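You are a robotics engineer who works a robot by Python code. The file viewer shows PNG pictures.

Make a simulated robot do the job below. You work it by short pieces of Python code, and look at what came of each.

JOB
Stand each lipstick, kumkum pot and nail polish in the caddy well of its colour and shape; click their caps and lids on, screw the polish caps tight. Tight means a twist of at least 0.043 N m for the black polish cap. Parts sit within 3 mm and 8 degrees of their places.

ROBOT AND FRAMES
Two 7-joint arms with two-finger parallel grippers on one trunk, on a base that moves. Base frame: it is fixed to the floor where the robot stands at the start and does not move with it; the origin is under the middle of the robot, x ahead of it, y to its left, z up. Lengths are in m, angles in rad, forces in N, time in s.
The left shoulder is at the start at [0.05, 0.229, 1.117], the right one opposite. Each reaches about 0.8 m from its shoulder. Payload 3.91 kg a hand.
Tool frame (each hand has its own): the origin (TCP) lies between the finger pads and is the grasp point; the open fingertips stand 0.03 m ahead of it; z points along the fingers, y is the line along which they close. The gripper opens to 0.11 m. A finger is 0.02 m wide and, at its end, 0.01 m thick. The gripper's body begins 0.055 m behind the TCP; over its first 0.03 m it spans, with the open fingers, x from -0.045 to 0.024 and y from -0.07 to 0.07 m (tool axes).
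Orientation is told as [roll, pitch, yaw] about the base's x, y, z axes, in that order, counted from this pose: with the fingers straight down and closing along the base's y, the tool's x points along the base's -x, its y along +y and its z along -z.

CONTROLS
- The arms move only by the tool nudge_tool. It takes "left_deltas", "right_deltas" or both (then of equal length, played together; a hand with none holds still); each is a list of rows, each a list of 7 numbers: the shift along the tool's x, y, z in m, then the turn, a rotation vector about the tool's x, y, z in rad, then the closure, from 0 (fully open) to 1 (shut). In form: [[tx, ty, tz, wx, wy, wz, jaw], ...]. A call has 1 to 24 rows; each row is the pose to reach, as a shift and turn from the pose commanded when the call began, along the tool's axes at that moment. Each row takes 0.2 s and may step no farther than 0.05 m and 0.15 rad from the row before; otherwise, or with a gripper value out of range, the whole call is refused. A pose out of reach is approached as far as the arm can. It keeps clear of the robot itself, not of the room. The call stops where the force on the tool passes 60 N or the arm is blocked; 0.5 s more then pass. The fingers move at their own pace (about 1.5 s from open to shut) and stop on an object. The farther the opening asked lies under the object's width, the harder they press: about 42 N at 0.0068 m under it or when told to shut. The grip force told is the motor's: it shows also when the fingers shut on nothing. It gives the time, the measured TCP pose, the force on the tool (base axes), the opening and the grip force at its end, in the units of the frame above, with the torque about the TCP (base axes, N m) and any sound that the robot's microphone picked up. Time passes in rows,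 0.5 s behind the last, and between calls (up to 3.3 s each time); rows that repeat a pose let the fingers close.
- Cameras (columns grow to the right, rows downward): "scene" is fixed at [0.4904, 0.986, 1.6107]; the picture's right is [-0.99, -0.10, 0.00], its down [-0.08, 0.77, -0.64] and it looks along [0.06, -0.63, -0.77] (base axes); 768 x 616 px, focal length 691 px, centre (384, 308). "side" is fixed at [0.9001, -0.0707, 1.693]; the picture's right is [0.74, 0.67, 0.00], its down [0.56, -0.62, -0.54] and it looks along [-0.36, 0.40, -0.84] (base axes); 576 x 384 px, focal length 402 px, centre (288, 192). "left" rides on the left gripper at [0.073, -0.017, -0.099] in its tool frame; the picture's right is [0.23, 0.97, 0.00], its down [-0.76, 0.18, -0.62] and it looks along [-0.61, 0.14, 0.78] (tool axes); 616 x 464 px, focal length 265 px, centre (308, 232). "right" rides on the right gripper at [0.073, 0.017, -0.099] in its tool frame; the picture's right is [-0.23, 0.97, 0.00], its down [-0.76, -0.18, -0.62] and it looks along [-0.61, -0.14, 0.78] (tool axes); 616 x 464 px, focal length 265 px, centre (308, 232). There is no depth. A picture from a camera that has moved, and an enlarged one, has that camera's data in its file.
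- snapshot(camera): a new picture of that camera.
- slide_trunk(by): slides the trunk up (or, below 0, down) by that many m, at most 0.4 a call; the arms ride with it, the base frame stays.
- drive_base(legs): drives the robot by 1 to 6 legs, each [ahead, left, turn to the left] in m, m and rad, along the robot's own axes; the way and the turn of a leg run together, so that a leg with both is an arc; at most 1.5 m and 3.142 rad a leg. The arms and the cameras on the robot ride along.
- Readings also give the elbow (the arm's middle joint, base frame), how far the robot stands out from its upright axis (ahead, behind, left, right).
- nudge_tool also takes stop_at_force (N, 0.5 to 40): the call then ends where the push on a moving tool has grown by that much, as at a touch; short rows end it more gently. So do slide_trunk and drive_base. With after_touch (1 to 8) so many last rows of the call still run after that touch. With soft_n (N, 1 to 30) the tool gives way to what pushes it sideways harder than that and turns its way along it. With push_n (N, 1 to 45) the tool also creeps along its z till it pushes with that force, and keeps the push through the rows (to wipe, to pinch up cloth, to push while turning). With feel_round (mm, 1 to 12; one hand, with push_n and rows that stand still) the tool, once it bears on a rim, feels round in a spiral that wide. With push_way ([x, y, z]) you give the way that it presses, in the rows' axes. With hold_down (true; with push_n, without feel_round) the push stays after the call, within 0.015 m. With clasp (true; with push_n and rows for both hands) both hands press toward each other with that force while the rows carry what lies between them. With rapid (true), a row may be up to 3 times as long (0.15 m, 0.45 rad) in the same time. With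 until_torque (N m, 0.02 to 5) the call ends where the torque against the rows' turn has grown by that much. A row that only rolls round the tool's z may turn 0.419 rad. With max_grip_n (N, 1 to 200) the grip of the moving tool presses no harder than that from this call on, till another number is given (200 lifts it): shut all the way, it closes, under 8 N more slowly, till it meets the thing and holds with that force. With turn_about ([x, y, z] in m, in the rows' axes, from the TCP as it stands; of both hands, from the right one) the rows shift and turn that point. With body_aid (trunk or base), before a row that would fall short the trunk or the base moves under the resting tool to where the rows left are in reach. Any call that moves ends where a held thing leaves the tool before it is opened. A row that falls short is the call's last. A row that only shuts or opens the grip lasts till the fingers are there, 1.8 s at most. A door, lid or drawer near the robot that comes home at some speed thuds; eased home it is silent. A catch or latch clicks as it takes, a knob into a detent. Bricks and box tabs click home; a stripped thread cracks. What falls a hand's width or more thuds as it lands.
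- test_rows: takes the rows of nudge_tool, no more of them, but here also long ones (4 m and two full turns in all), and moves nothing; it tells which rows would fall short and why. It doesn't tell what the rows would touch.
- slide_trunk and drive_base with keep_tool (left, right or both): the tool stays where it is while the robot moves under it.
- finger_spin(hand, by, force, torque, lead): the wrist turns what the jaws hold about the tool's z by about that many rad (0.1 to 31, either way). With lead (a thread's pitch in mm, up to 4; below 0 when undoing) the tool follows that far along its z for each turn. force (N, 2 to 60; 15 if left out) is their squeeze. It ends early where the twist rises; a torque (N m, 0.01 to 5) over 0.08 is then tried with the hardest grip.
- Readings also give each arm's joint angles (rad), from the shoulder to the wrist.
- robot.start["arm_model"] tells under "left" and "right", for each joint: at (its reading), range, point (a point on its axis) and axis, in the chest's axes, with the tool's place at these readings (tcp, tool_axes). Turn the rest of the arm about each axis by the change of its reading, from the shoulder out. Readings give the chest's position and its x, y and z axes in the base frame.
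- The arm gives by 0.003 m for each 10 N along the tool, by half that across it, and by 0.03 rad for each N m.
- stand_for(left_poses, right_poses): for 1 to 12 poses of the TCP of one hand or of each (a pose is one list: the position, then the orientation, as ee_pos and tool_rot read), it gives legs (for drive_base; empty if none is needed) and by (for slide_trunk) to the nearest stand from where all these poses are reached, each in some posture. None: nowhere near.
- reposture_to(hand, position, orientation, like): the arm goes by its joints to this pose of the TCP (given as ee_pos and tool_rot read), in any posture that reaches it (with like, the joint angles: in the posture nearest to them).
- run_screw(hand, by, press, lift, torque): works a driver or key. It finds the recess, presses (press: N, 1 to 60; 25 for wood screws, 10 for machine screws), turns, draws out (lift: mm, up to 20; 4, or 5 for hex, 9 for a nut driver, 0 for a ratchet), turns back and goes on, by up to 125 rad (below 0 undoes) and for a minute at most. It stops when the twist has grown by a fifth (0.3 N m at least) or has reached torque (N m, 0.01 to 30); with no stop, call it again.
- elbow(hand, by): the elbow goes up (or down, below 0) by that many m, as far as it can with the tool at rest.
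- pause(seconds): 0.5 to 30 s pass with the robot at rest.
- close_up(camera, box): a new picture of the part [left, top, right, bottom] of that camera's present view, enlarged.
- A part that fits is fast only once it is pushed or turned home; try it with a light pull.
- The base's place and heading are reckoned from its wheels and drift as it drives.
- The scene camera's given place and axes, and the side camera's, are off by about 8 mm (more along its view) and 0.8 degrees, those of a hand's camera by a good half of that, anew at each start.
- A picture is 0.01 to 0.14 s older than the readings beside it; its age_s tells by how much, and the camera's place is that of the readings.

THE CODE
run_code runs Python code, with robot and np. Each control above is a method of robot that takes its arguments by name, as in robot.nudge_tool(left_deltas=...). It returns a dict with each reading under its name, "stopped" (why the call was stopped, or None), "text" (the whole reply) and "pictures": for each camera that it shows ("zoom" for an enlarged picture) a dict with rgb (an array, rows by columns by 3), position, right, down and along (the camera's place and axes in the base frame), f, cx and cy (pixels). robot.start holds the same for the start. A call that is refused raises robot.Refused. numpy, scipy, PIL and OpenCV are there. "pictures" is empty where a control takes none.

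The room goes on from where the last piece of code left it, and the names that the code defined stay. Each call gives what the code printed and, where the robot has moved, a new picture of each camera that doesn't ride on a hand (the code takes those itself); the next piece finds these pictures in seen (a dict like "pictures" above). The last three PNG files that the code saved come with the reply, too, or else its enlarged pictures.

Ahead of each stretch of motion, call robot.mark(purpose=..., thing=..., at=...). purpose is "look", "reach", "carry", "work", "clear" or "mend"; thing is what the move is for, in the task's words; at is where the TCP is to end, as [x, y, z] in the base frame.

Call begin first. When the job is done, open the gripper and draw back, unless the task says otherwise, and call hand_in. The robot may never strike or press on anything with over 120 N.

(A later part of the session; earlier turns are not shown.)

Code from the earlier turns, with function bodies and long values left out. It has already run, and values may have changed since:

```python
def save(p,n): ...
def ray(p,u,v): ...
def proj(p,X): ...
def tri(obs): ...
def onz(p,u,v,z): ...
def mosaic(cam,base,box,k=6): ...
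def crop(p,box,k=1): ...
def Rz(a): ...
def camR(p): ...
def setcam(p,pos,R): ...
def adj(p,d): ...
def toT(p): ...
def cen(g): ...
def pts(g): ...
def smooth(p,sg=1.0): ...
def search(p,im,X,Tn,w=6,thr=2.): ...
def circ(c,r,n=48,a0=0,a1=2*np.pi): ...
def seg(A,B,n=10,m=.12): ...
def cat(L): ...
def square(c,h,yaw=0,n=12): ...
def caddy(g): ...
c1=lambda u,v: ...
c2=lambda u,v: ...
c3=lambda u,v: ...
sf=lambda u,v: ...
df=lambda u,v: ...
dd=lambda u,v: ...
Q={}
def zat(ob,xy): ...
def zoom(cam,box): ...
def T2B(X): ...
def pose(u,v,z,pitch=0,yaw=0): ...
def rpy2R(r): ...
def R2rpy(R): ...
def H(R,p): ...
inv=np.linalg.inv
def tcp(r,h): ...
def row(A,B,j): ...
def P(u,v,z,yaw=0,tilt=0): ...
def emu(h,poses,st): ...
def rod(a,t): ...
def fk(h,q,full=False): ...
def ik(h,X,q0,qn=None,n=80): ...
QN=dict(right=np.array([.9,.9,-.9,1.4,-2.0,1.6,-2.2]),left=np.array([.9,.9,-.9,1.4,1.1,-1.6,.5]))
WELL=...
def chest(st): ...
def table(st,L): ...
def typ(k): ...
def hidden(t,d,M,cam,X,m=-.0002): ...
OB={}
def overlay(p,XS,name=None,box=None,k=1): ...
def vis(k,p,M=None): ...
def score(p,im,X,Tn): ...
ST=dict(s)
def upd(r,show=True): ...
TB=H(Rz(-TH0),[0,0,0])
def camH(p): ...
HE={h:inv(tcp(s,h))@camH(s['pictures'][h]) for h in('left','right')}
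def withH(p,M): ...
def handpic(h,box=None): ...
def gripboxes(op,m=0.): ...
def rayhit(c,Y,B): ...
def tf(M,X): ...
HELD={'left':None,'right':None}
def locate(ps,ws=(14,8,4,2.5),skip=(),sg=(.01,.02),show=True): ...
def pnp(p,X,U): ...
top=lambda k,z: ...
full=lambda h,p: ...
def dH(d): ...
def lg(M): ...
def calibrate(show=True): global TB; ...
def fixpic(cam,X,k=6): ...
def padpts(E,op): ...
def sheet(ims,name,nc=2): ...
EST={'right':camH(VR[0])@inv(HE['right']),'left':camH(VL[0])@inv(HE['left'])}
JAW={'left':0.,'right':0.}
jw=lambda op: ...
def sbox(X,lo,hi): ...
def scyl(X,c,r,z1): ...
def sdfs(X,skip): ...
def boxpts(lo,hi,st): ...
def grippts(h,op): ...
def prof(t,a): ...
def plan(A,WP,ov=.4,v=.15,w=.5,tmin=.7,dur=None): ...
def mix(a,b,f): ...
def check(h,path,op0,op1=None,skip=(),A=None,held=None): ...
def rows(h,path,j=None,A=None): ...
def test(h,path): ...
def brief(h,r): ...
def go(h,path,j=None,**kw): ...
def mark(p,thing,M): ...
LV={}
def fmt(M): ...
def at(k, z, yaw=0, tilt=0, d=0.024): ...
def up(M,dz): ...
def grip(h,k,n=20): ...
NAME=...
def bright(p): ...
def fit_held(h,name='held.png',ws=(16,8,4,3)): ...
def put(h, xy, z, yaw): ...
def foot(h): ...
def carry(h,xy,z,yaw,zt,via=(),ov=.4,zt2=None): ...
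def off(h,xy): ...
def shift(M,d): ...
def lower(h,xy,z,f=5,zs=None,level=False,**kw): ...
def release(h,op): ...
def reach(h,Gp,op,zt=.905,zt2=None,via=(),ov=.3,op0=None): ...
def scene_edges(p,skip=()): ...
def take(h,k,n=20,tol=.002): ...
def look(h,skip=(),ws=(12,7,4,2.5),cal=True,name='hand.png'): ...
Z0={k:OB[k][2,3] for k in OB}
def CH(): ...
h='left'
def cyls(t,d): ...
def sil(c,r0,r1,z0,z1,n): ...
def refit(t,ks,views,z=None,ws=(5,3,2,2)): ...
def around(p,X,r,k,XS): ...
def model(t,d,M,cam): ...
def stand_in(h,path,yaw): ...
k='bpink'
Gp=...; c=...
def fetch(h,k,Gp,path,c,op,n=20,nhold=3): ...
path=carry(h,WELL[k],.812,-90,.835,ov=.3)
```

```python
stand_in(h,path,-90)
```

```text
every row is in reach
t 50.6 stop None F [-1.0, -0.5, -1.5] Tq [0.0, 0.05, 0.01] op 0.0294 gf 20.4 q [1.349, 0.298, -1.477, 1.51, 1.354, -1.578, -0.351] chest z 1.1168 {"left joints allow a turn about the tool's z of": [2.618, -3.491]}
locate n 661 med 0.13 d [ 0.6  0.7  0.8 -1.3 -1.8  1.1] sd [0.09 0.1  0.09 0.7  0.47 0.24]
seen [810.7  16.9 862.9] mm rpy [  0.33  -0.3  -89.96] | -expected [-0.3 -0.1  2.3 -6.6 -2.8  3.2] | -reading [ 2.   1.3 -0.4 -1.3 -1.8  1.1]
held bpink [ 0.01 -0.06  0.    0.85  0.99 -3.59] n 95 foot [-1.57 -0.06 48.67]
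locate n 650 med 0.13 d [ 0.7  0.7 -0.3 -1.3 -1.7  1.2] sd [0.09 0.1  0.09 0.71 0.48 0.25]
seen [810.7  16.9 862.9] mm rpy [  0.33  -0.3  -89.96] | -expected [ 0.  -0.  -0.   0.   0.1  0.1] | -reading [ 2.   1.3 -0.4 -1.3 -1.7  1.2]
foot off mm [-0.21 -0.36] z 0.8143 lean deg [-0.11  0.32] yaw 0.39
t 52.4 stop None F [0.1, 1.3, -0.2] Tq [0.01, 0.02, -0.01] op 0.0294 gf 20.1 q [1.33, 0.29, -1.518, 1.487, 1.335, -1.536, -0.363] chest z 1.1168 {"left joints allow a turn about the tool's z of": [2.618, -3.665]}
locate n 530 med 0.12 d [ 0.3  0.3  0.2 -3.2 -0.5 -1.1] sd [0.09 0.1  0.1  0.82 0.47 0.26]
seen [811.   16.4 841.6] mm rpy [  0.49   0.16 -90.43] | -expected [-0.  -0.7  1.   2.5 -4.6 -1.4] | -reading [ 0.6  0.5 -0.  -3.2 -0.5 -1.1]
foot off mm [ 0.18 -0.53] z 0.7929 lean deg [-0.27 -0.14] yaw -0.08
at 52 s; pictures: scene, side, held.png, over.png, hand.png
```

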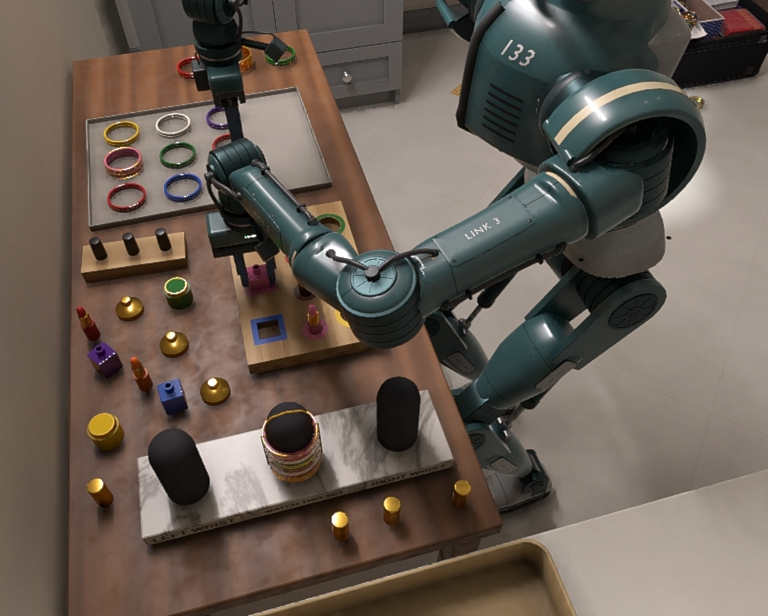

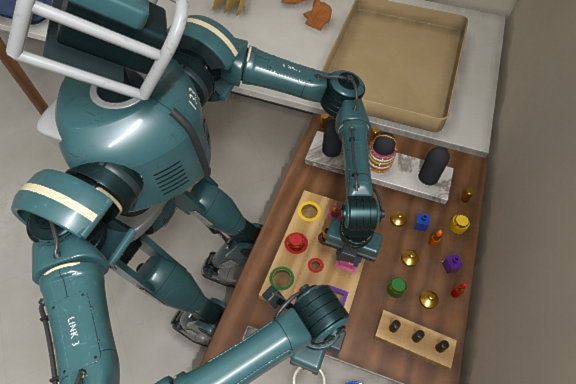

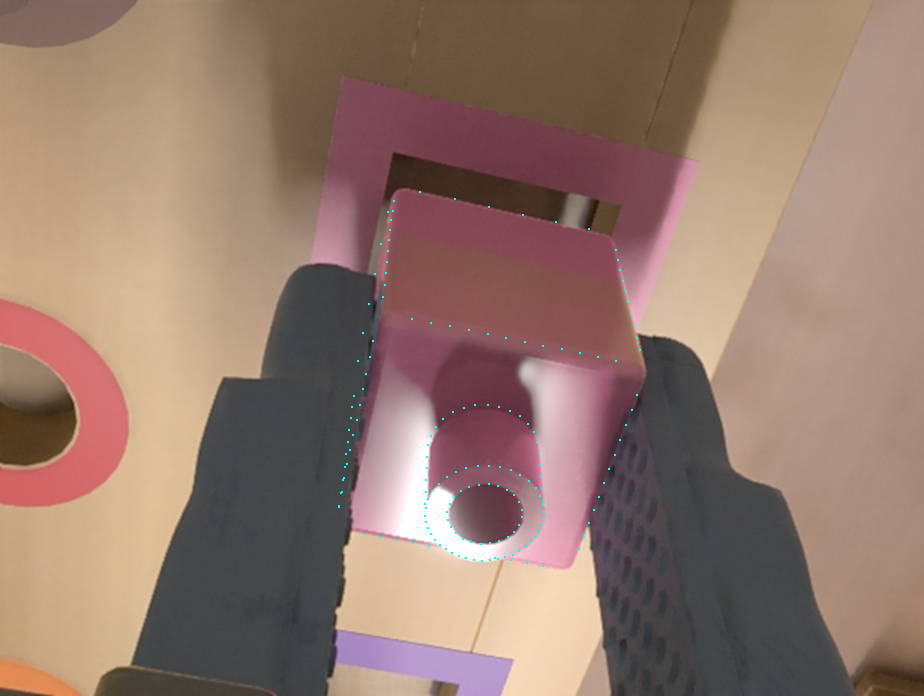

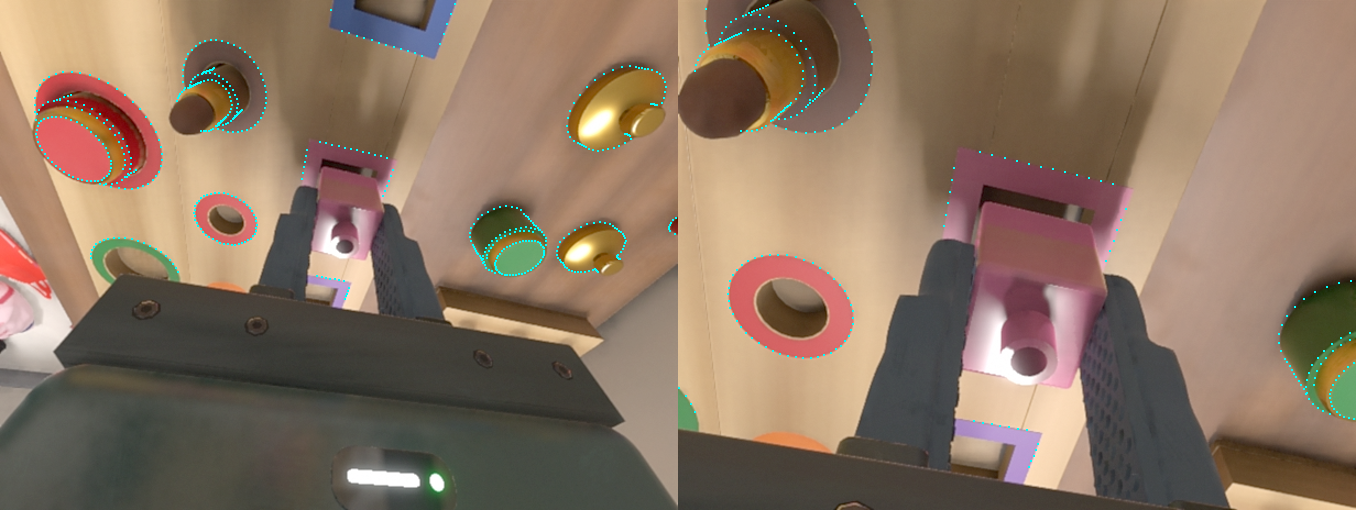

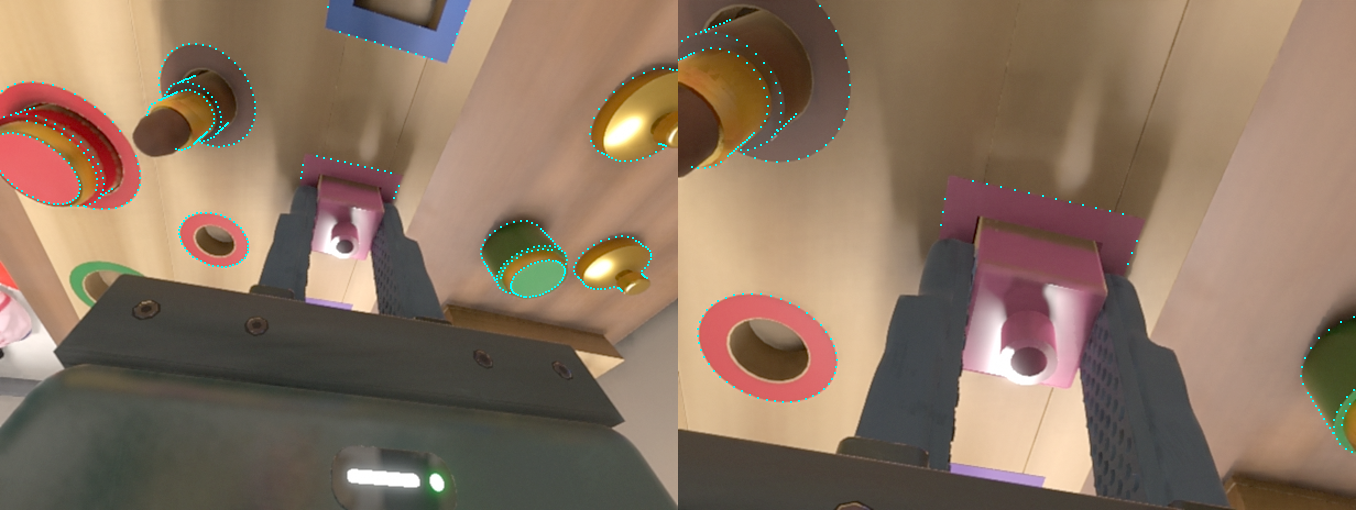

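```python
def onv(ob,v):
    o,d=ray(*ob);return o+d*(v-o[1])/d[1]
print('chest',CH()[:3,3],np.degrees(np.arctan2(CH()[1,0],CH()[0,0])))
print('hip',onv(sf(632,305),.17),'thigh top',onv(sf(520,335),.11),onv(sf(590,280),.13),onv(sf(480,385),.12),'pelvis front',onv(sf(577,255),0),'chest',onv(sf(460,122),0.0),onv(sf(500,160),0.0))
QN['left']=np.array([1.25,.7,-1.45,1.6,1.3,-1.55,.3]);QN['right']=np.array([1.45,.4,-1.68,1.5,-1.65,1.45,-1.8])
for kk in OB:Q[kk]=OB[kk][:3,3].copy()
table((.44,0,-1,.05),[('left','bblue',7,0),('left','w_bblue',0,0),('left','lor',0,0),('left','w_lor',-30,0),('left','bpur',36,0),('left','bpur',-54,0),('left','lred',-15,15),('left','w_lred',-40,15),('left','poty',0,0),('left','w_poty',-45,0),('left','g4',0,0),('left','g4',30,10),('left','g1',-50,0),('left','g2',-50,0),('right','k1',0,0),('right','lid1',0,0),('left','lid1',0,0),('right','w_potg',20,0)])
sv=HELD['left'];HELD['left']=None
for kk,z,op,L in(('bblue',.026,.044,[(7,0),(-83,0)]),('lor',.0235,.032,[(0,0)]),('bpur',.026,.044,[(35.8,0),(35.8,10),(-54.2,0)]),('lred',.025,.032,[(-15,15),(0,12)]),('poty',.0225,.052,[(0,0)]),('g4',.028,.032,[(0,0),(-20,0),(30,10),(20,0),(-20,8)]),('g3',.028,.032,[(-50,0),(-30,0)]),('g2',.028,.032,[(-50,0),(-30,0)]),('g1',.028,.032,[(-50,0),(-30,0)])):
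    for y,t_ in L:
        print(kk,y,t_,end=' ');M=at(kk,z,y,t_);check(h,[M],op,A=up(M,.05))
HELD['left']=sv
```

```text
chest [ 0.3369 -0.0029  1.1186] -1.1352261712795864
hip [0.2415 0.17   0.7586] thigh top [0.3912 0.11   0.6514] [0.3045 0.13   0.793 ] [0.4542 0.12   0.5316] pelvis front [0.2453 0.     0.7022] chest [0.5    0.     1.0348] [0.4299 0.     0.955 ]
l bblue 7 0  | [ 1.1  0.6 -1.4  1.4  1.2 -1.5  0.9] e0.000 d0.49 | [ 1.3  0.7 -1.3  1.5  1.4 -1.6  1. ] e0.000 d0.47 elb [ 0.3   0.41 -0.07]
l w_bblue 0 0  | [ 1.   0.7 -1.4  2.   1.1 -1.6  1.3] e0.000 d0.37 | [ 1.2  0.7 -1.4  2.1  1.3 -1.7  1.4] e0.000 d0.34 elb [ 0.29  0.41 -0.08]
l lor 0 0  | [ 1.2  0.4 -1.4  1.2  1.3 -1.4  0.8] e0.000 d0.53 | [ 1.3  0.5 -1.4  1.3  1.3 -1.6  0.8] e0.000 d0.51 elb [ 0.33  0.36 -0.06]
l w_lor -30 0  | [ 1.   0.  -1.6  1.7  1.  -1.6  1.2] e0.000 d0.44 | [ 1.2 -0.  -1.5  1.8  1.3 -1.7  1.3] e0.000 d0.41 elb [ 0.34  0.2  -0.1 ]
l bpur 36 0  | [ 1.2  0.1 -1.4  0.7  1.3 -1.4  1.2] e0.000 d0.58 | [ 1.4  0.2 -1.3  0.9  1.3 -1.6  1.3] e0.000 d0.57 elb [ 0.35  0.28 -0.06]
l bpur -54 0  | [ 1.3  0.2 -1.5  0.7  1.3 -1.4 -0.3] e0.000 d0.58 | [ 1.4  0.2 -1.4  0.9  1.4 -1.6 -0.3] e0.000 d0.57 elb [ 0.35  0.28 -0.05]
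l lred -15 15  | [ 1.2  0.1 -1.4  0.8  1.1 -1.2  0.5] e0.000 d0.57 | [ 1.4  0.2 -1.4  1.   1.2 -1.4  0.6] e0.000 d0.56 elb [ 0.35  0.26 -0.06]
l w_lred -40 15  | [ 0.9  0.3 -1.6  2.1  0.7 -1.6  1. ] e0.000 d0.34 | [ 1.1  0.3 -1.4  2.2  1.  -1.7  1.1] e0.000 d0.31 elb [ 0.32  0.3  -0.12]
l poty 0 0  | [ 1.2  0.4 -1.4  0.9  1.3 -1.4  0.5] e0.000 d0.57 | [ 1.4  0.5 -1.4  1.   1.4 -1.6  0.5] e0.000 d0.55 elb [ 0.33  0.35 -0.05]
l w_poty -45 0  | [ 1.   0.7 -1.6  2.4  0.9 -1.6  0.9] e0.000 d0.27 | [ 1.2  0.7 -1.5  2.5  1.3 -1.7  1. ] e0.009 d0.24 elb [ 0.28  0.41 -0.09]
l g4 0 0  | [ 1.2  0.5 -1.4  0.7  1.4 -1.4  0.2] e0.000 d0.58 | [ 1.4  0.6 -1.3  0.9  1.4 -1.6  0.3] e0.000 d0.57 elb [ 0.31  0.39 -0.05]
l g4 30 10  | [ 1.2  0.6 -1.4  1.   1.2 -1.3  1. ] e0.000 d0.55 | [ 1.3  0.7 -1.3  1.1  1.2 -1.5  1. ] e0.000 d0.54 elb [ 0.3   0.41 -0.06]
l g1 -50 0  | [ 1.   2.  -1.8  2.3  1.1 -0.9 -0.3] e0.000 d0.27 | [ 1.2  2.2 -1.6  2.5  1.4 -1.2 -0.5] e0.000 d0.24 elb [-0.1   0.5   0.05]
l g2 -50 0  | [ 1.1  1.7 -1.7  2.2  1.3 -1.  -0.3] e0.000 d0.32 | [ 1.3  1.8 -1.5  2.3  1.5 -1.3 -0.4] e0.000 d0.29 elb [-0.01  0.53  0.02]
r k1 0 0  | [ 1.3  0.1 -1.7  0.6 -1.6  1.3 -2.6] e0.000 d0.59 | [ 1.5  0.2 -1.6  0.8 -1.6  1.5 -2.5] e0.000 d0.58 elb [ 0.36 -0.26 -0.03]
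r lid1 0 0  | [ 1.3 -0.1 -1.7  0.6 -1.6  1.3 -2.4] e0.000 d0.59 | [ 1.5 -0.  -1.6  0.8 -1.6  1.5 -2.3] e0.000 d0.58 elb [ 0.36 -0.2  -0.03]
l lid1 0 0  | [ 1.2 -0.  -1.4  0.7  1.2 -1.4  0.8] e0.000 d0.58 | [ 1.4  0.  -1.4  0.9  1.3 -1.6  0.8] e0.000 d0.57 elb [ 0.36  0.22 -0.06]
r w_potg 20 0  | [ 1.3  0.5 -1.9  2.3 -2.1  1.4 -1.6] e0.000 d0.29 | [ 1.5  0.5 -1.7  2.4 -1.8  1.5 -1.6] e0.000 d0.25 elb [ 0.33 -0.36 -0.03]
bblue 7 0 rows 1 clear: bblue 7@0 lor 14@0 table 20@0 lid3 30@0 | held: 
bblue -83 0 rows 1 clear: bblue 7@0 lid3 9@0 post3 11@0 table 20@0 lor 24@0 | held: 
lor 0 0 rows 1 clear: lor 6@0 bblue 11@0 table 18@0 bpur 21@0 lid2 27@0 | held: 
bpur 35.8 0 rows 1 clear: wall 0@0 bpur 7@0 lred 18@0 lor 19@0 table 20@0 | held: 
bpur 35.8 10 rows 1 clear: bpur 7@0 wall 12@0 lred 16@0 lor 18@0 table 18@0 | held: 
bpur -54.2 0 rows 1 clear: wall -11@0 bpur 7@0 table 20@0 | held: 
lred -15 15 rows 1 clear: lred 6@0 wall 14@0 bpur 16@0 table 17@0 lid1 21@0 | held: 
lred 0 12 rows 1 clear: lred 6@0 wall 13@0 bpur 13@0 table 18@0 lid1 26@0 | held: 
poty 0 0 rows 1 clear: poty 6@0 wall 12@0 table 17@0 | held: 
g4 0 0 rows 1 clear: post3 0@0 wall 5@0 g4 6@0 table 21@0 | held: 
g4 -20 0 rows 1 clear: post3 -2@0 wall 1@0 g4 6@0 table 21@0 marble 27@0 | held: 
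g4 30 10 rows 1 clear: g4 6@0 wall 7@0 post3 15@0 table 20@0 marble 23@0 | held: 
g4 20 0 rows 1 clear: wall 1@0 g4 6@0 table 21@0 post3 25@0 marble 27@0 | held: 
g4 -20 8 rows 1 clear: post3 -16@0 g4 6@0 wall 12@0 table 20@0 marble 27@0 | held: 
g3 -50 0 rows 1 clear: g3 6@0 marble 18@0 post2 20@0 table 21@0 g2 23@0 | held: 
g3 -30 0 rows 1 clear: g3 6@0 marble 15@0 post2 19@0 table 21@0 | held: 
g2 -50 0 rows 1 clear: g2 6@0 post1 8@0 marble 15@0 table 21@0 g3 23@0 | held: 
g2 -30 0 rows 1 clear: post1 6@0 g2 6@0 marble 12@0 table 21@0 | held: 
g1 -50 0 rows 1 clear: g1 6@0 marble 18@0 table 21@0 | held: 
g1 -30 0 rows 1 clear: g1 6@0 marble 13@0 table 21@0 | held:
at 52 s; pictures: none, as the robot has not moved
```

```python
release(h,.042);OB['bpink'][2,3]=.7924
k='bblue';Gp=at(k,.026,6.9)
Pk=P(.852,.187,.925,6.9);path=plan(EST[h],[up(EST[h],.075),Pk],ov=.3);c=check(h,path,.042)
assert test(h,path) and c>.003
mark('reach',NAME[k],Gp);go(h,path);look(h,name=None);calibrate()
r=upd(robot.drive_base(legs=[[0.10,0.0,0.0]]))
STAND=1
for hh in('right','left'):
    EST[hh]=TB@tcp(ST,hh);look(hh,ws=(20,12,7,4,2.5),name=hh+'.png')
```

```text
t 53.0 stop None F [-0.2, 0.8, 0.6] Tq [-0.02, -0.01, -0.01] op 0.0426 gf 0.0 q [1.33, 0.284, -1.517, 1.477, 1.342, -1.541, -0.37] chest z 1.1168 {'left_mean force': [-0.17, -0.26, -0.1], 'right_mean force': [0.14, -0.07, 0.03], "left joints allow a turn about the tool's z of": [2.618, -3.665]}
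rows 19 clear: bpink 6@0 caddy 8@0 lbrown 27@0 | held: 
every row is in reach
t 57.1 stop None F [0.1, 0.8, -1.4] Tq [0.03, 0.0, 0.02] op 0.0426 gf 0.0 q [1.393, 0.682, -1.325, 1.552, 1.435, -1.698, 0.981] chest z 1.1162 {"left joints allow a turn about the tool's z of": [3.84, -1.92]}
locate n 569 med 0.11 d [ 0.7  0.8 -0.1 -3.5  3.7 -3.8] sd [0.24 0.21 0.22 0.84 1.17 0.34]
seen [852.5 186.5 924.2] mm rpy [-0.35  0.46  6.53] | -expected [ 0.5 -0.5 -0.8 -7.   7.2 -6.5] | -reading [ 0.3  0.9 -0.2 -3.5  3.7 -3.8]
cal [  0.4  -3.3  -1.4  -1.5  -2.2  -4.3  -0.9  -4.8  -2.3   4.9  -2.6  -4.7   1.2  -0.7   0.5  -0.4   0.7  -3.9   6.6   2.6 -17.5] rms 0.84
clock: 58.5
left_ee_pos: [0.8078, 0.5165, 0.9216]
left_tool_rot: [-0.005, 0.005, 0.493]
left_ft_force: [-0.2, -0.1, 0.2]
left_torque: [0.01, 0.01, 0.01]
left_opening: 0.0426
left_grasp_force: 0.1
left_joint angles: [1.393, 0.681, -1.325, 1.552, 1.435, -1.696, 0.979]
left_elbow: [0.5358, 0.6391, 1.0744]
right_ee_pos: [0.9092, 0.1203, 0.9456]
right_tool_rot: [0.004, 0.005, 0.371]
right_ft_force: [0.3, -0.1, -0.2]
right_torque: [0.02, 0.0, -0.03]
right_opening: 0.0538
right_grasp_force: 0.0
right_joint angles: [1.635, 0.815, -1.593, 1.761, -1.517, 1.587, -2.206]
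right_elbow: [0.8113, -0.1622, 1.1296]
trunk travel left (down, up): [-0.337, 0.166]
robot x, y, heading: [0.3973, 0.1497, 0.359]
stands out: [0.561, 0.295, 0.478, 0.503]
chest position: [0.3987, 0.152, 1.1162]
chest axes: [[0.9363, 0.3513, -0.0006], [-0.3513, 0.9363, 0.0], [0.0006, 0.0002, 1.0]]
locate n 346 med 0.08 d [ 0.6 -0.6  3.1 -3.3  1.4 -1.3] sd [0.57 0.43 0.53 1.83 2.05 0.99]
seen [ 896.4 -223.8  949.6] mm rpy [-0.    0.39 -0.62] | -expected [ 0.5 -1.1  3.  -3.3  1.4 -1.3] | -reading [ 0.5 -1.1  3.  -3.3  1.4 -1.3]
locate n 1067 med 0.08 d [ 1.5  1.   1.1 -0.7 -0.2 -1.1] sd [0.23 0.25 0.17 0.94 1.07 0.44]
seen [950.4 183.6 923.4] mm rpy [-0.36  0.31  6.38] | -expected [ 1.5  0.8  1.1 -0.7 -0.2 -1.1] | -reading [ 1.5  0.8  1.1 -0.7 -0.2 -1.1]
at 58 s; pictures: scene, side, right.png, left.png
```

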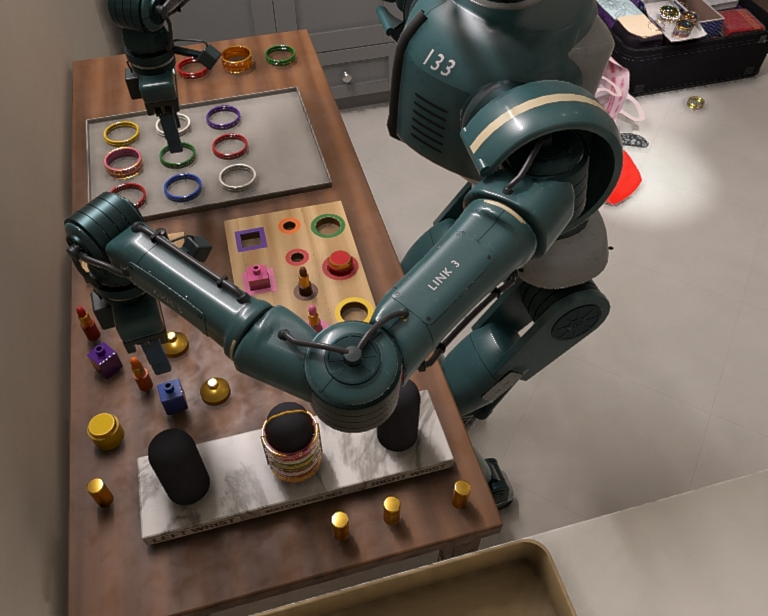

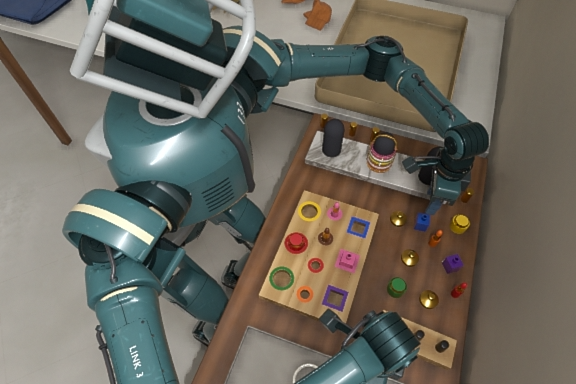

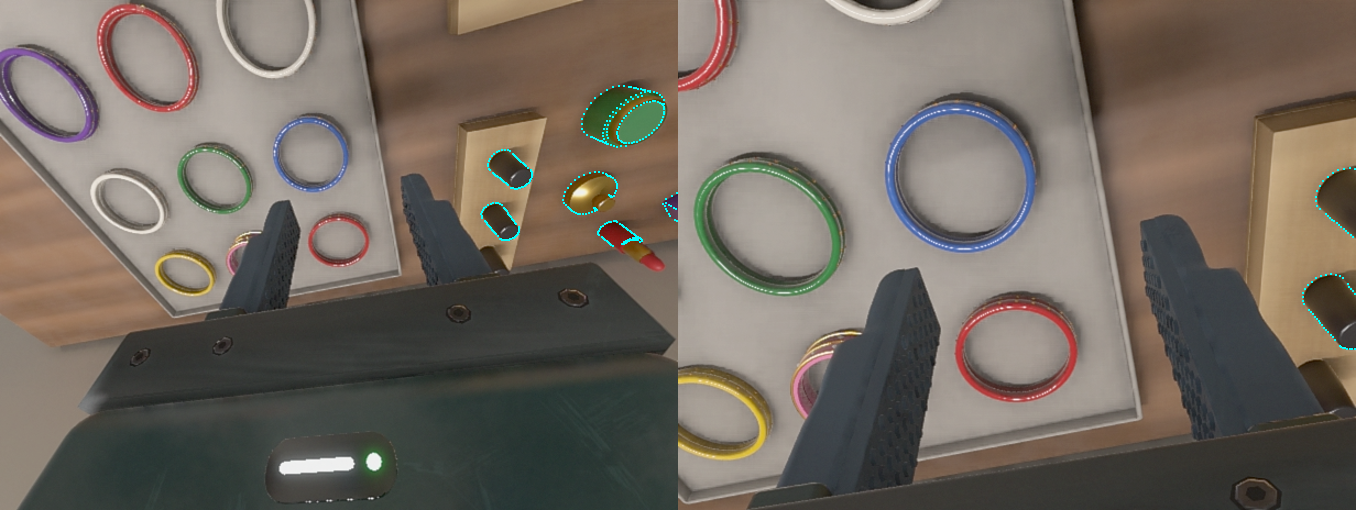

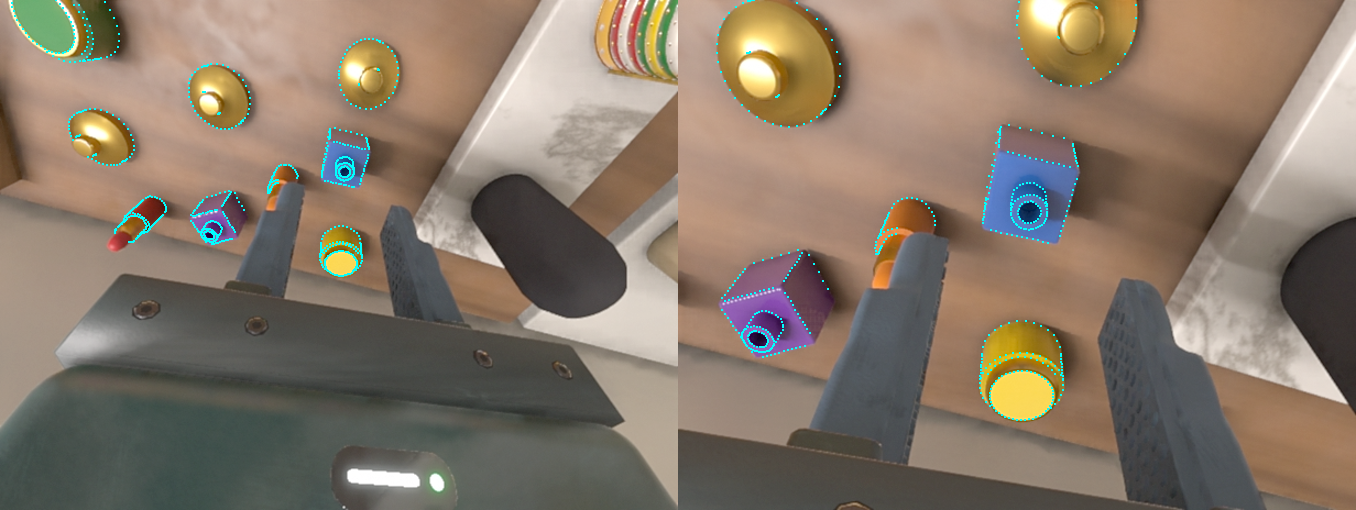

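```python
calibrate()
for hh in LV:EST[hh]=camH(LV[hh][0])@inv(HE[hh])
SC=.9961
def rows(h,path,j=None,A=None):
    j=JAW[h] if j is None else j;A=EST[h] if A is None else A
    R=[row(A,M,j[i] if hasattr(j,'__len__') else j) for i,M in enumerate(path)]
    return [[r[0]*SC,r[1]*SC,r[2]*SC]+r[3:] for r in R]
path=plan(EST[h],[up(Gp,.06),Gp],ov=.6);c=check(h,path,.0426)
fetch(h,k,Gp,path,c,.042)
path=carry(h,WELL[k],.812,0,.835,ov=.3)
```

```text
cal [  0.4  -3.3  -1.3  -1.4  -1.9  -4.4  -1.   -4.8  -2.3   4.9  -2.2  -4.8   1.2  -0.9   0.2  -0.4   0.6  -4.3   6.8   2.4 -17.5   7.4   3.6 -18.8] rms 0.86
rows 6 clear: bblue 6@4 lor 14@5 table 20@5 lid3 29@5 | held: 
every row is in reach
t 60.1 stop None F [-0.4, -0.1, 0.4] Tq [0.02, 0.01, 0.01] op 0.0426 gf 0.1 q [1.239, 0.653, -1.377, 1.473, 1.311, -1.536, 0.941] chest z 1.1162 {"left joints allow a turn about the tool's z of": [3.84, -2.094]}
locate n 425 med 0.07 d [ 1.6 -0.4 -0.   1.   3.   2.2] sd [0.18 0.18 0.1  1.09 1.26 0.62]
seen [957.3 185.9 830.8] mm rpy [0.2  0.13 6.84] | -expected [ 1.3 -1.1  0.7  3.1  2.6 -1.1] | -reading [ 1.2  0.9 -1.1  1.   3.   2.2]
axis at pad [ 1.12  1.18 24.  ] foot [ 1.1  1.1 50.7] mm rpy [ 0.2  -0.13 -0.02]
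t 61.6 stop None F [-1.1, -0.1, -0.5] Tq [0.02, -0.03, 0.03] op 0.0295 gf 20.7 q [1.239, 0.653, -1.377, 1.473, 1.311, -1.536, 0.941] chest z 1.1162 {'left_mean force': [0.05, 0.01, 0.05], 'right_mean force': [0.27, 0.15, 0.17], "left joints allow a turn about the tool's z of": [3.84, -2.094]}
held bblue [ 0.08 -0.02 -0.05 -0.29  3.62 -2.5 ] n 106 foot [ 1.24 -0.01 50.62]
rows 13 clear: lor 15@0 table 23@0 caddy 27@12 lid3 29@0 | held: table 2@0 caddy 6@12 lid3 19@0 lor 24@1
at 62 s; pictures: scene, side, hand.png, held.png
```

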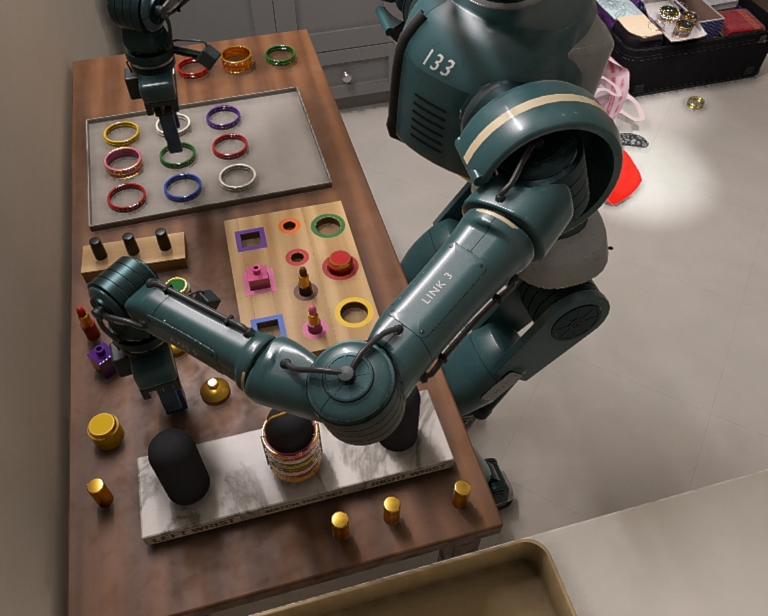

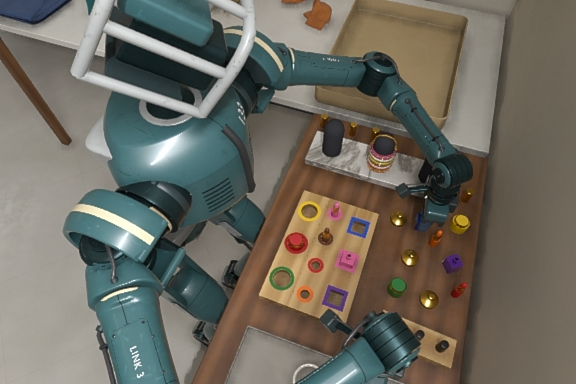

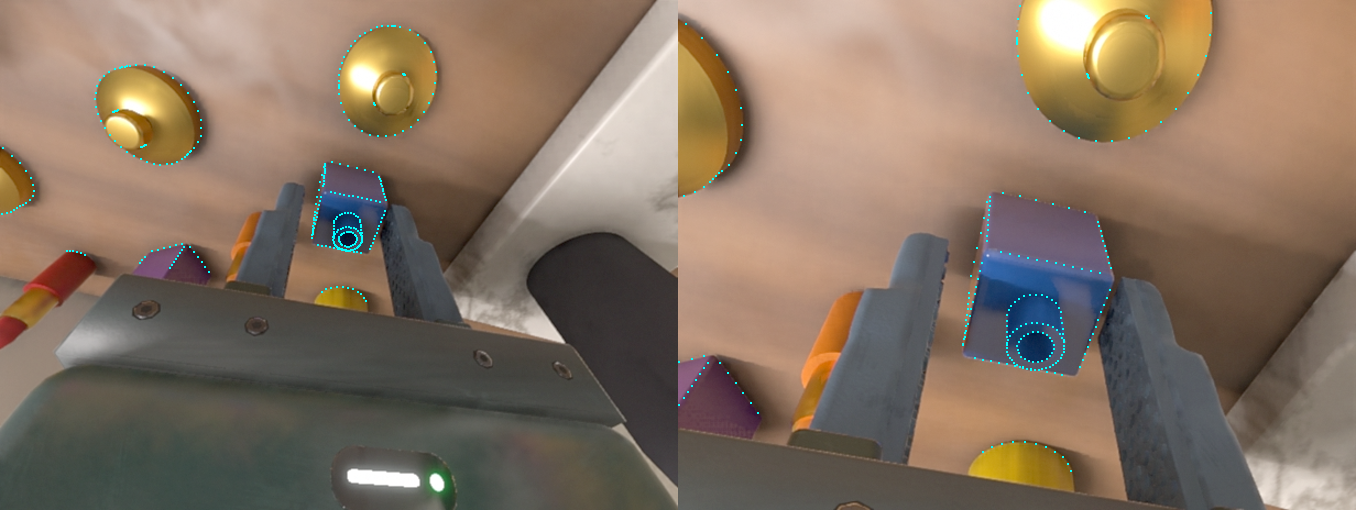

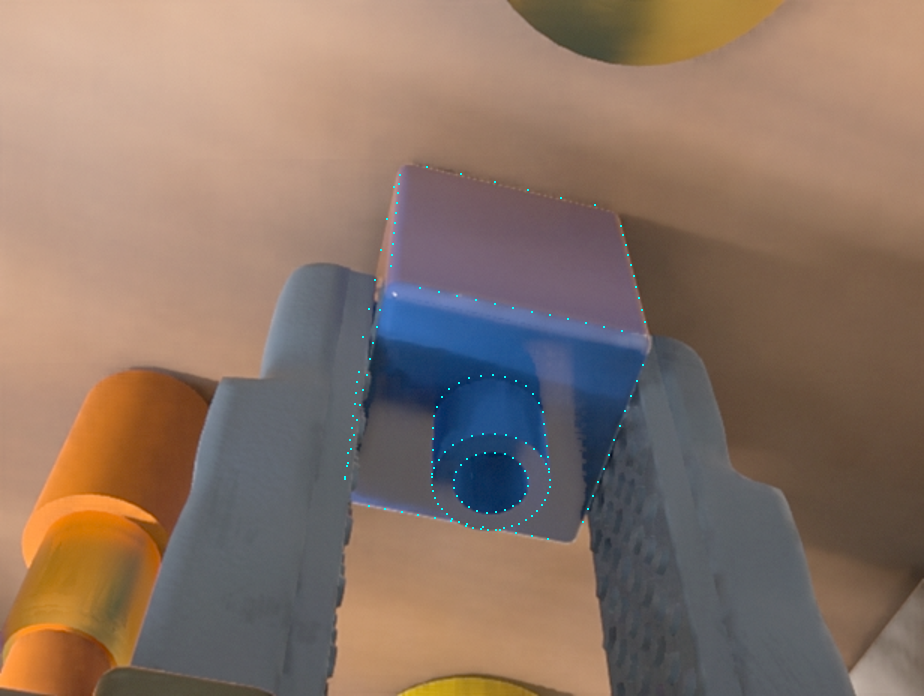

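```python
def stand_in(h,path,yaw):
    k=HELD[h][0];z=Z0[k]+.0115
    assert test(h,path+[put(h,WELL[k],z,yaw)])
    mark('carry',NAME[k],put(h,WELL[k],z,yaw));r=go(h,path);assert not r['stopped']
    fit_held(h,name=None,ws=(8,4,3));look(h,name=None);off(h,WELL[k])
    assert np.linalg.norm(foot(h)[:2,3]-WELL[k][:2])<.004 and np.abs(foot(h)[:2,2]).max()<.03
    lower(h,WELL[k],z);look(h);off(h,WELL[k])
stand_in(h,path,0)
```

```text
every row is in reach
t 64.5 stop None F [-0.1, -0.2, -1.7] Tq [-0.01, 0.0, 0.02] op 0.0295 gf 20.7 q [1.229, 0.696, -1.412, 2.066, 1.306, -1.637, 1.363] chest z 1.1164 {"left joints allow a turn about the tool's z of": [4.363, -1.745]}
held bblue [ 0.03 -0.01 -0.02 -0.6   0.89 -2.72] n 100 foot [ 1.29 -0.01 50.6 ]
locate n 415 med 0.13 d [-0.4  0.5 -0.6  0.6 -4.4  1.8] sd [0.17 0.15 0.11 0.89 1.14 0.33]
seen [811.4 112.9 861.6] mm rpy [-0.08 -0.35 -0.06] | -expected [-0.9  2.2 -1.  -4.5 -4.8  1.9] | -reading [ 0.9 -0.7  0.5  0.6 -4.4  1.8]
foot off mm [-0.68  1.95] z 0.811 lean deg [-0.22  0.22] yaw 0.27
t 66.2 stop None F [-0.3, 0.2, 2.9] Tq [0.03, 0.09, -0.02] op 0.0295 gf 20.8 q [1.196, 0.684, -1.435, 2.044, 1.262, -1.607, 1.354] chest z 1.1165 {"left joints allow a turn about the tool's z of": [4.363, -1.745]}
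locate n 394 med 0.13 d [-0.3 -0.3  0.3  1.5 -4.7  1.9] sd [0.16 0.15 0.1  0.98 1.22 0.34]
seen [812.5 110.5 842.9] mm rpy [ 0.09 -0.37 -0.05] | -expected [ 0.4 -0.4  0.6  2.9 -0.3  0.1] | -reading [ 0.   0.3  0.7  1.5 -4.7  1.9]
foot off mm [ 0.37 -0.26] z 0.7923 lean deg [-0.24  0.06] yaw 0.27
at 66 s; pictures: scene, side, hand.png
```

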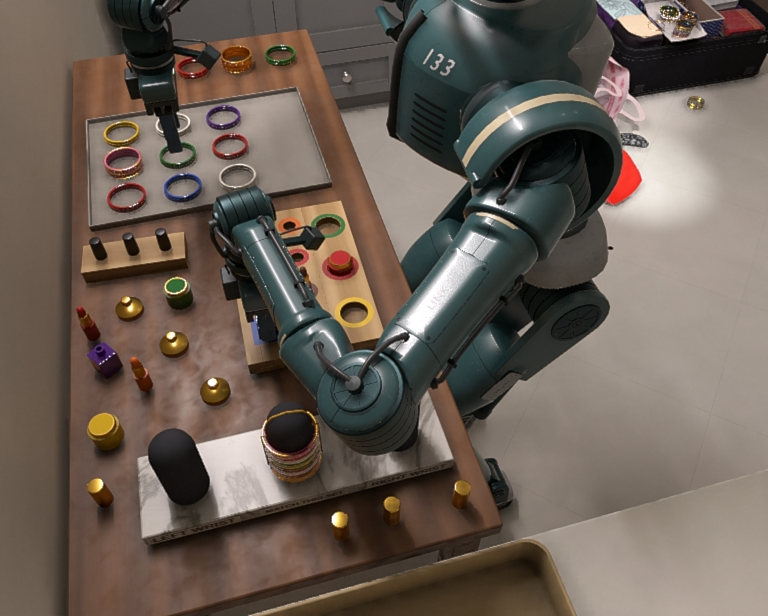

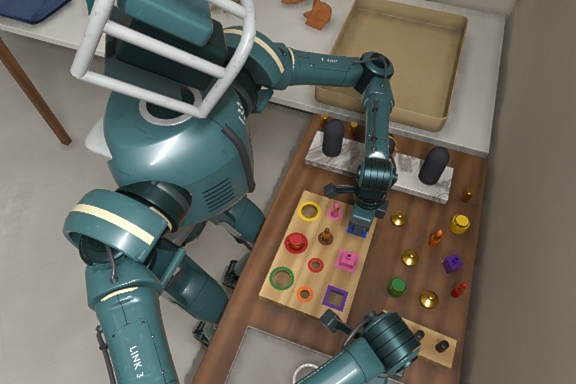

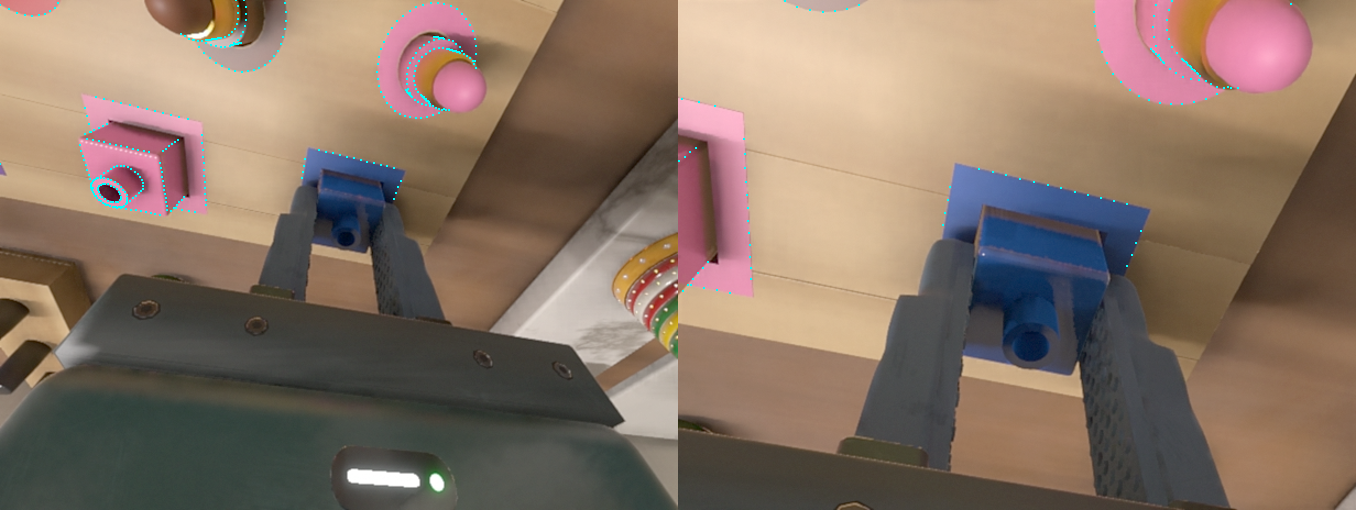

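```python
release(h,.053)
k='potg';Gp=at(k,.0235,-15);path,c=reach(h,Gp,.053,.895,.875)
fetch(h,k,Gp,path,c,.053)
path=carry(h,WELL[k],.812,-45,.848,ov=.35);test(h,path+[put(h,WELL[k],.792,-45)]);print(ST['right_elbow'],tf(TB,ST['right_elbow']))
```

```text
t 67.0 stop None F [-0.2, 0.1, -0.3] Tq [-0.03, 0.02, 0.04] op 0.0534 gf 0.1 q [1.194, 0.684, -1.436, 2.044, 1.26, -1.607, 1.354] chest z 1.1164 {'left_mean force': [0.25, 0.29, 0.83], 'right_mean force': [-0.19, 0.07, 0.06], "left joints allow a turn about the tool's z of": [4.363, -1.745]}
rows 13 clear: potg 6@12 caddy 9@0 bblue 12@0 table 18@12 rack 23@12 | held: 
every row is in reach
t 70.1 stop None F [-0.7, 0.2, -0.2] Tq [-0.01, 0.01, -0.01] op 0.0534 gf 0.0 q [1.272, 0.188, -1.454, 1.29, 1.274, -1.552, 0.852] chest z 1.1163 {"left joints allow a turn about the tool's z of": [3.84, -2.618]}
locate n 420 med 0.11 d [ 0.3 -1.1 -0.5  0.   0.7  0.8] sd [0.16 0.12 0.17 0.72 1.31 0.54]
seen [935.3  -3.4 826.2] mm rpy [  0.11   0.33 -14.9 ] | -expected [-0.2 -1.6 -1.5  3.3  5.   1.8] | -reading [ 0.7 -0.5  0.5  0.   0.7  0.8]
axis at pad [ 0.09  1.54 24.  ] foot [-0.   1.5 46. ] mm rpy [  0.19  -0.29 -14.9 ]
t 71.5 stop None F [0.2, 0.6, 0.7] Tq [0.03, 0.04, 0.0] op 0.0388 gf 20.6 q [1.272, 0.188, -1.454, 1.29, 1.274, -1.552, 0.85] chest z 1.1163 {'left_mean force': [0.06, 0.11, -0.02], 'right_mean force': [0.07, -0.05, 0.12], "left joints allow a turn about the tool's z of": [3.84, -2.618]}
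held potg [ 0.44  0.09 -0.03  0.11  1.35  0.03] n 94 foot [ 0.43  0.09 45.94]
rows 15 clear: table 19@0 caddy 22@14 rack 28@0 | held: table 3@0 caddy 6@14 bpink 26@6
every row is in reach
[0.8113, -0.1622, 1.1296] [ 0.7001 -0.4482  1.131 ]
at 72 s; pictures: scene, side, hand.png, held.png
```

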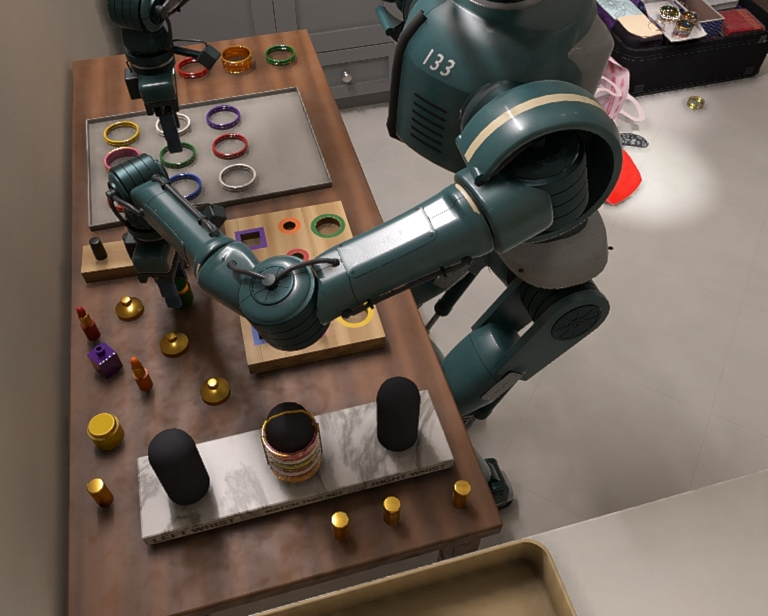

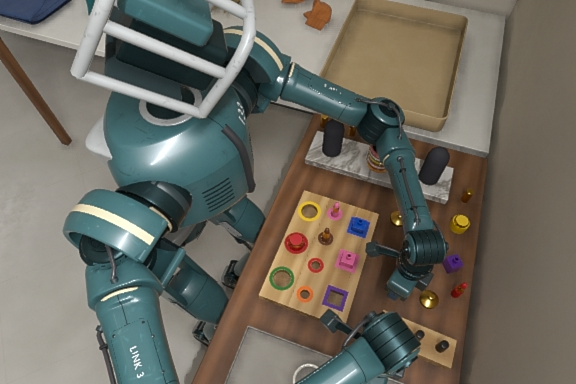

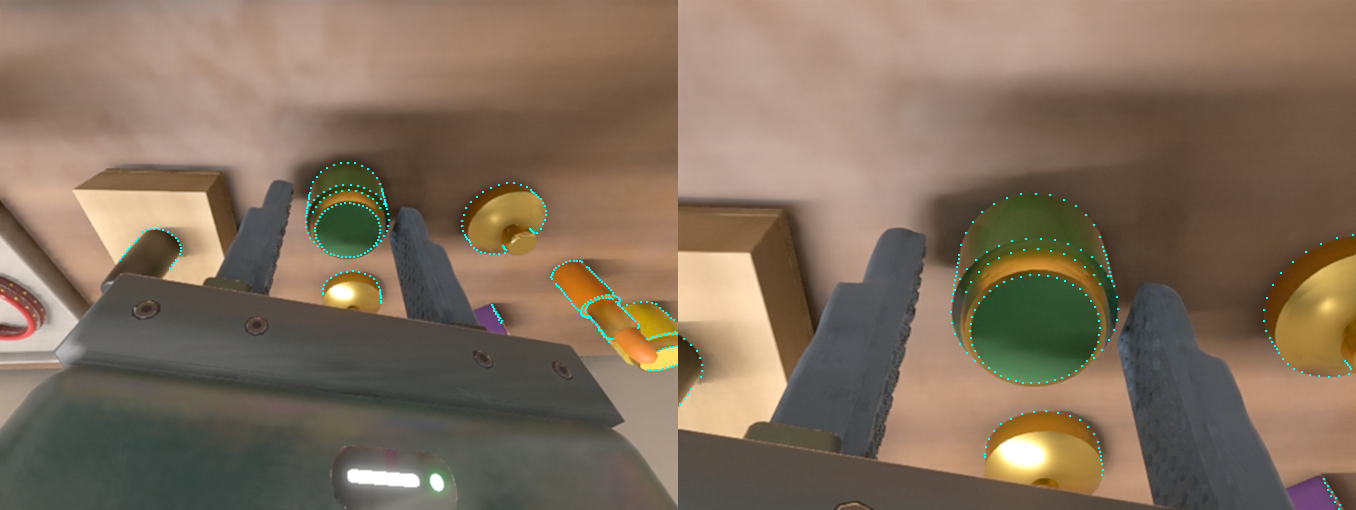

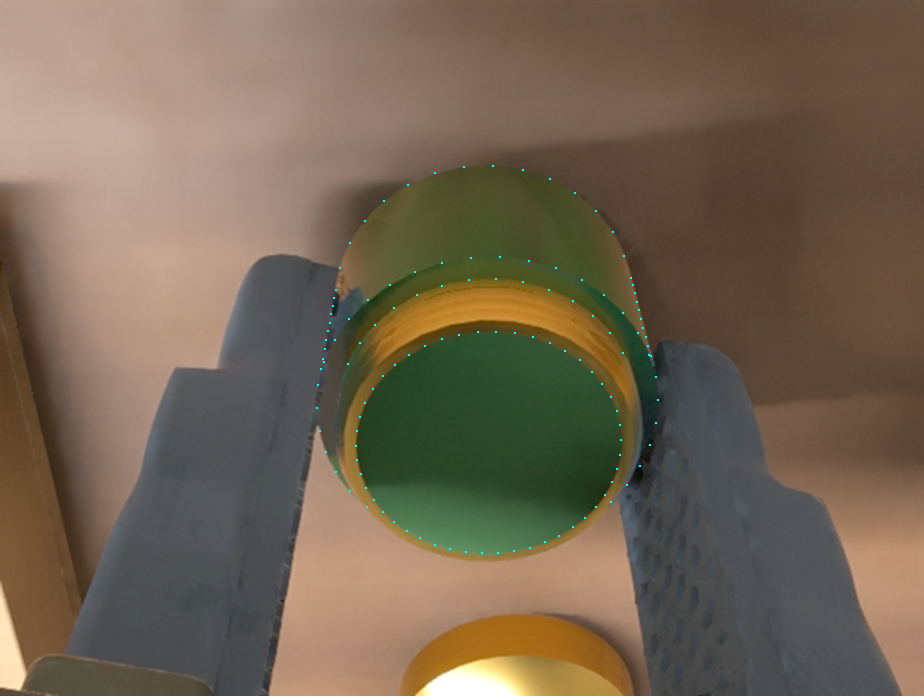

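```python
stand_in(h,path,-45)
```

```text
every row is in reach
t 75.1 stop None F [-0.3, 0.1, -1.0] Tq [-0.03, -0.01, -0.05] op 0.0388 gf 20.2 q [1.25, 0.023, -1.585, 1.997, 1.264, -1.681, 1.196] chest z 1.1161 {"left joints allow a turn about the tool's z of": [4.189, -1.92]}
held potg [-0.01  0.03  0.01 -0.3   2.13 -0.02] n 87 foot [ 0.47  0.13 45.95]
locate n 597 med 0.16 d [-1.   1.1 -0.7 -0.2  0.4  2. ] sd [0.08 0.09 0.09 0.49 0.57 0.26]
seen [682.5 -77.6 856.7] mm rpy [  0.04  -0.3  -44.91] | -expected [-0.5  2.8 -1.2 -7.7 -6.   1.6] | -reading [-1.5 -0.4 -0.3 -0.2  0.4  2. ]
foot off mm [-0.18  2.54] z 0.8108 lean deg [-0.27  0.34] yaw -30.01
t 77.0 stop None F [0.0, 0.7, 0.0] Tq [-0.03, 0.03, 0.0] op 0.0388 gf 20.3 q [1.243, 0.019, -1.632, 1.97, 1.237, -1.637, 1.189] chest z 1.1159 {"left joints allow a turn about the tool's z of": [4.189, -1.92]}
locate n 447 med 0.16 d [ 0.2 -0.   0.5 -0.2  0.4  1.4] sd [0.07 0.1  0.09 0.64 0.58 0.29]
seen [682.9 -80.6 839. ] mm rpy [  0.04  -0.31 -44.94] | -expected [ 0.2 -0.4  1.4 -0.1 -0.  -0.6] | -reading [ 0.1  0.5 -0.4 -0.2  0.4  1.4]
foot off mm [ 0.19 -0.45] z 0.7931 lean deg [-0.27  0.34] yaw -30.05
at 77 s; pictures: scene, side, hand.png
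```

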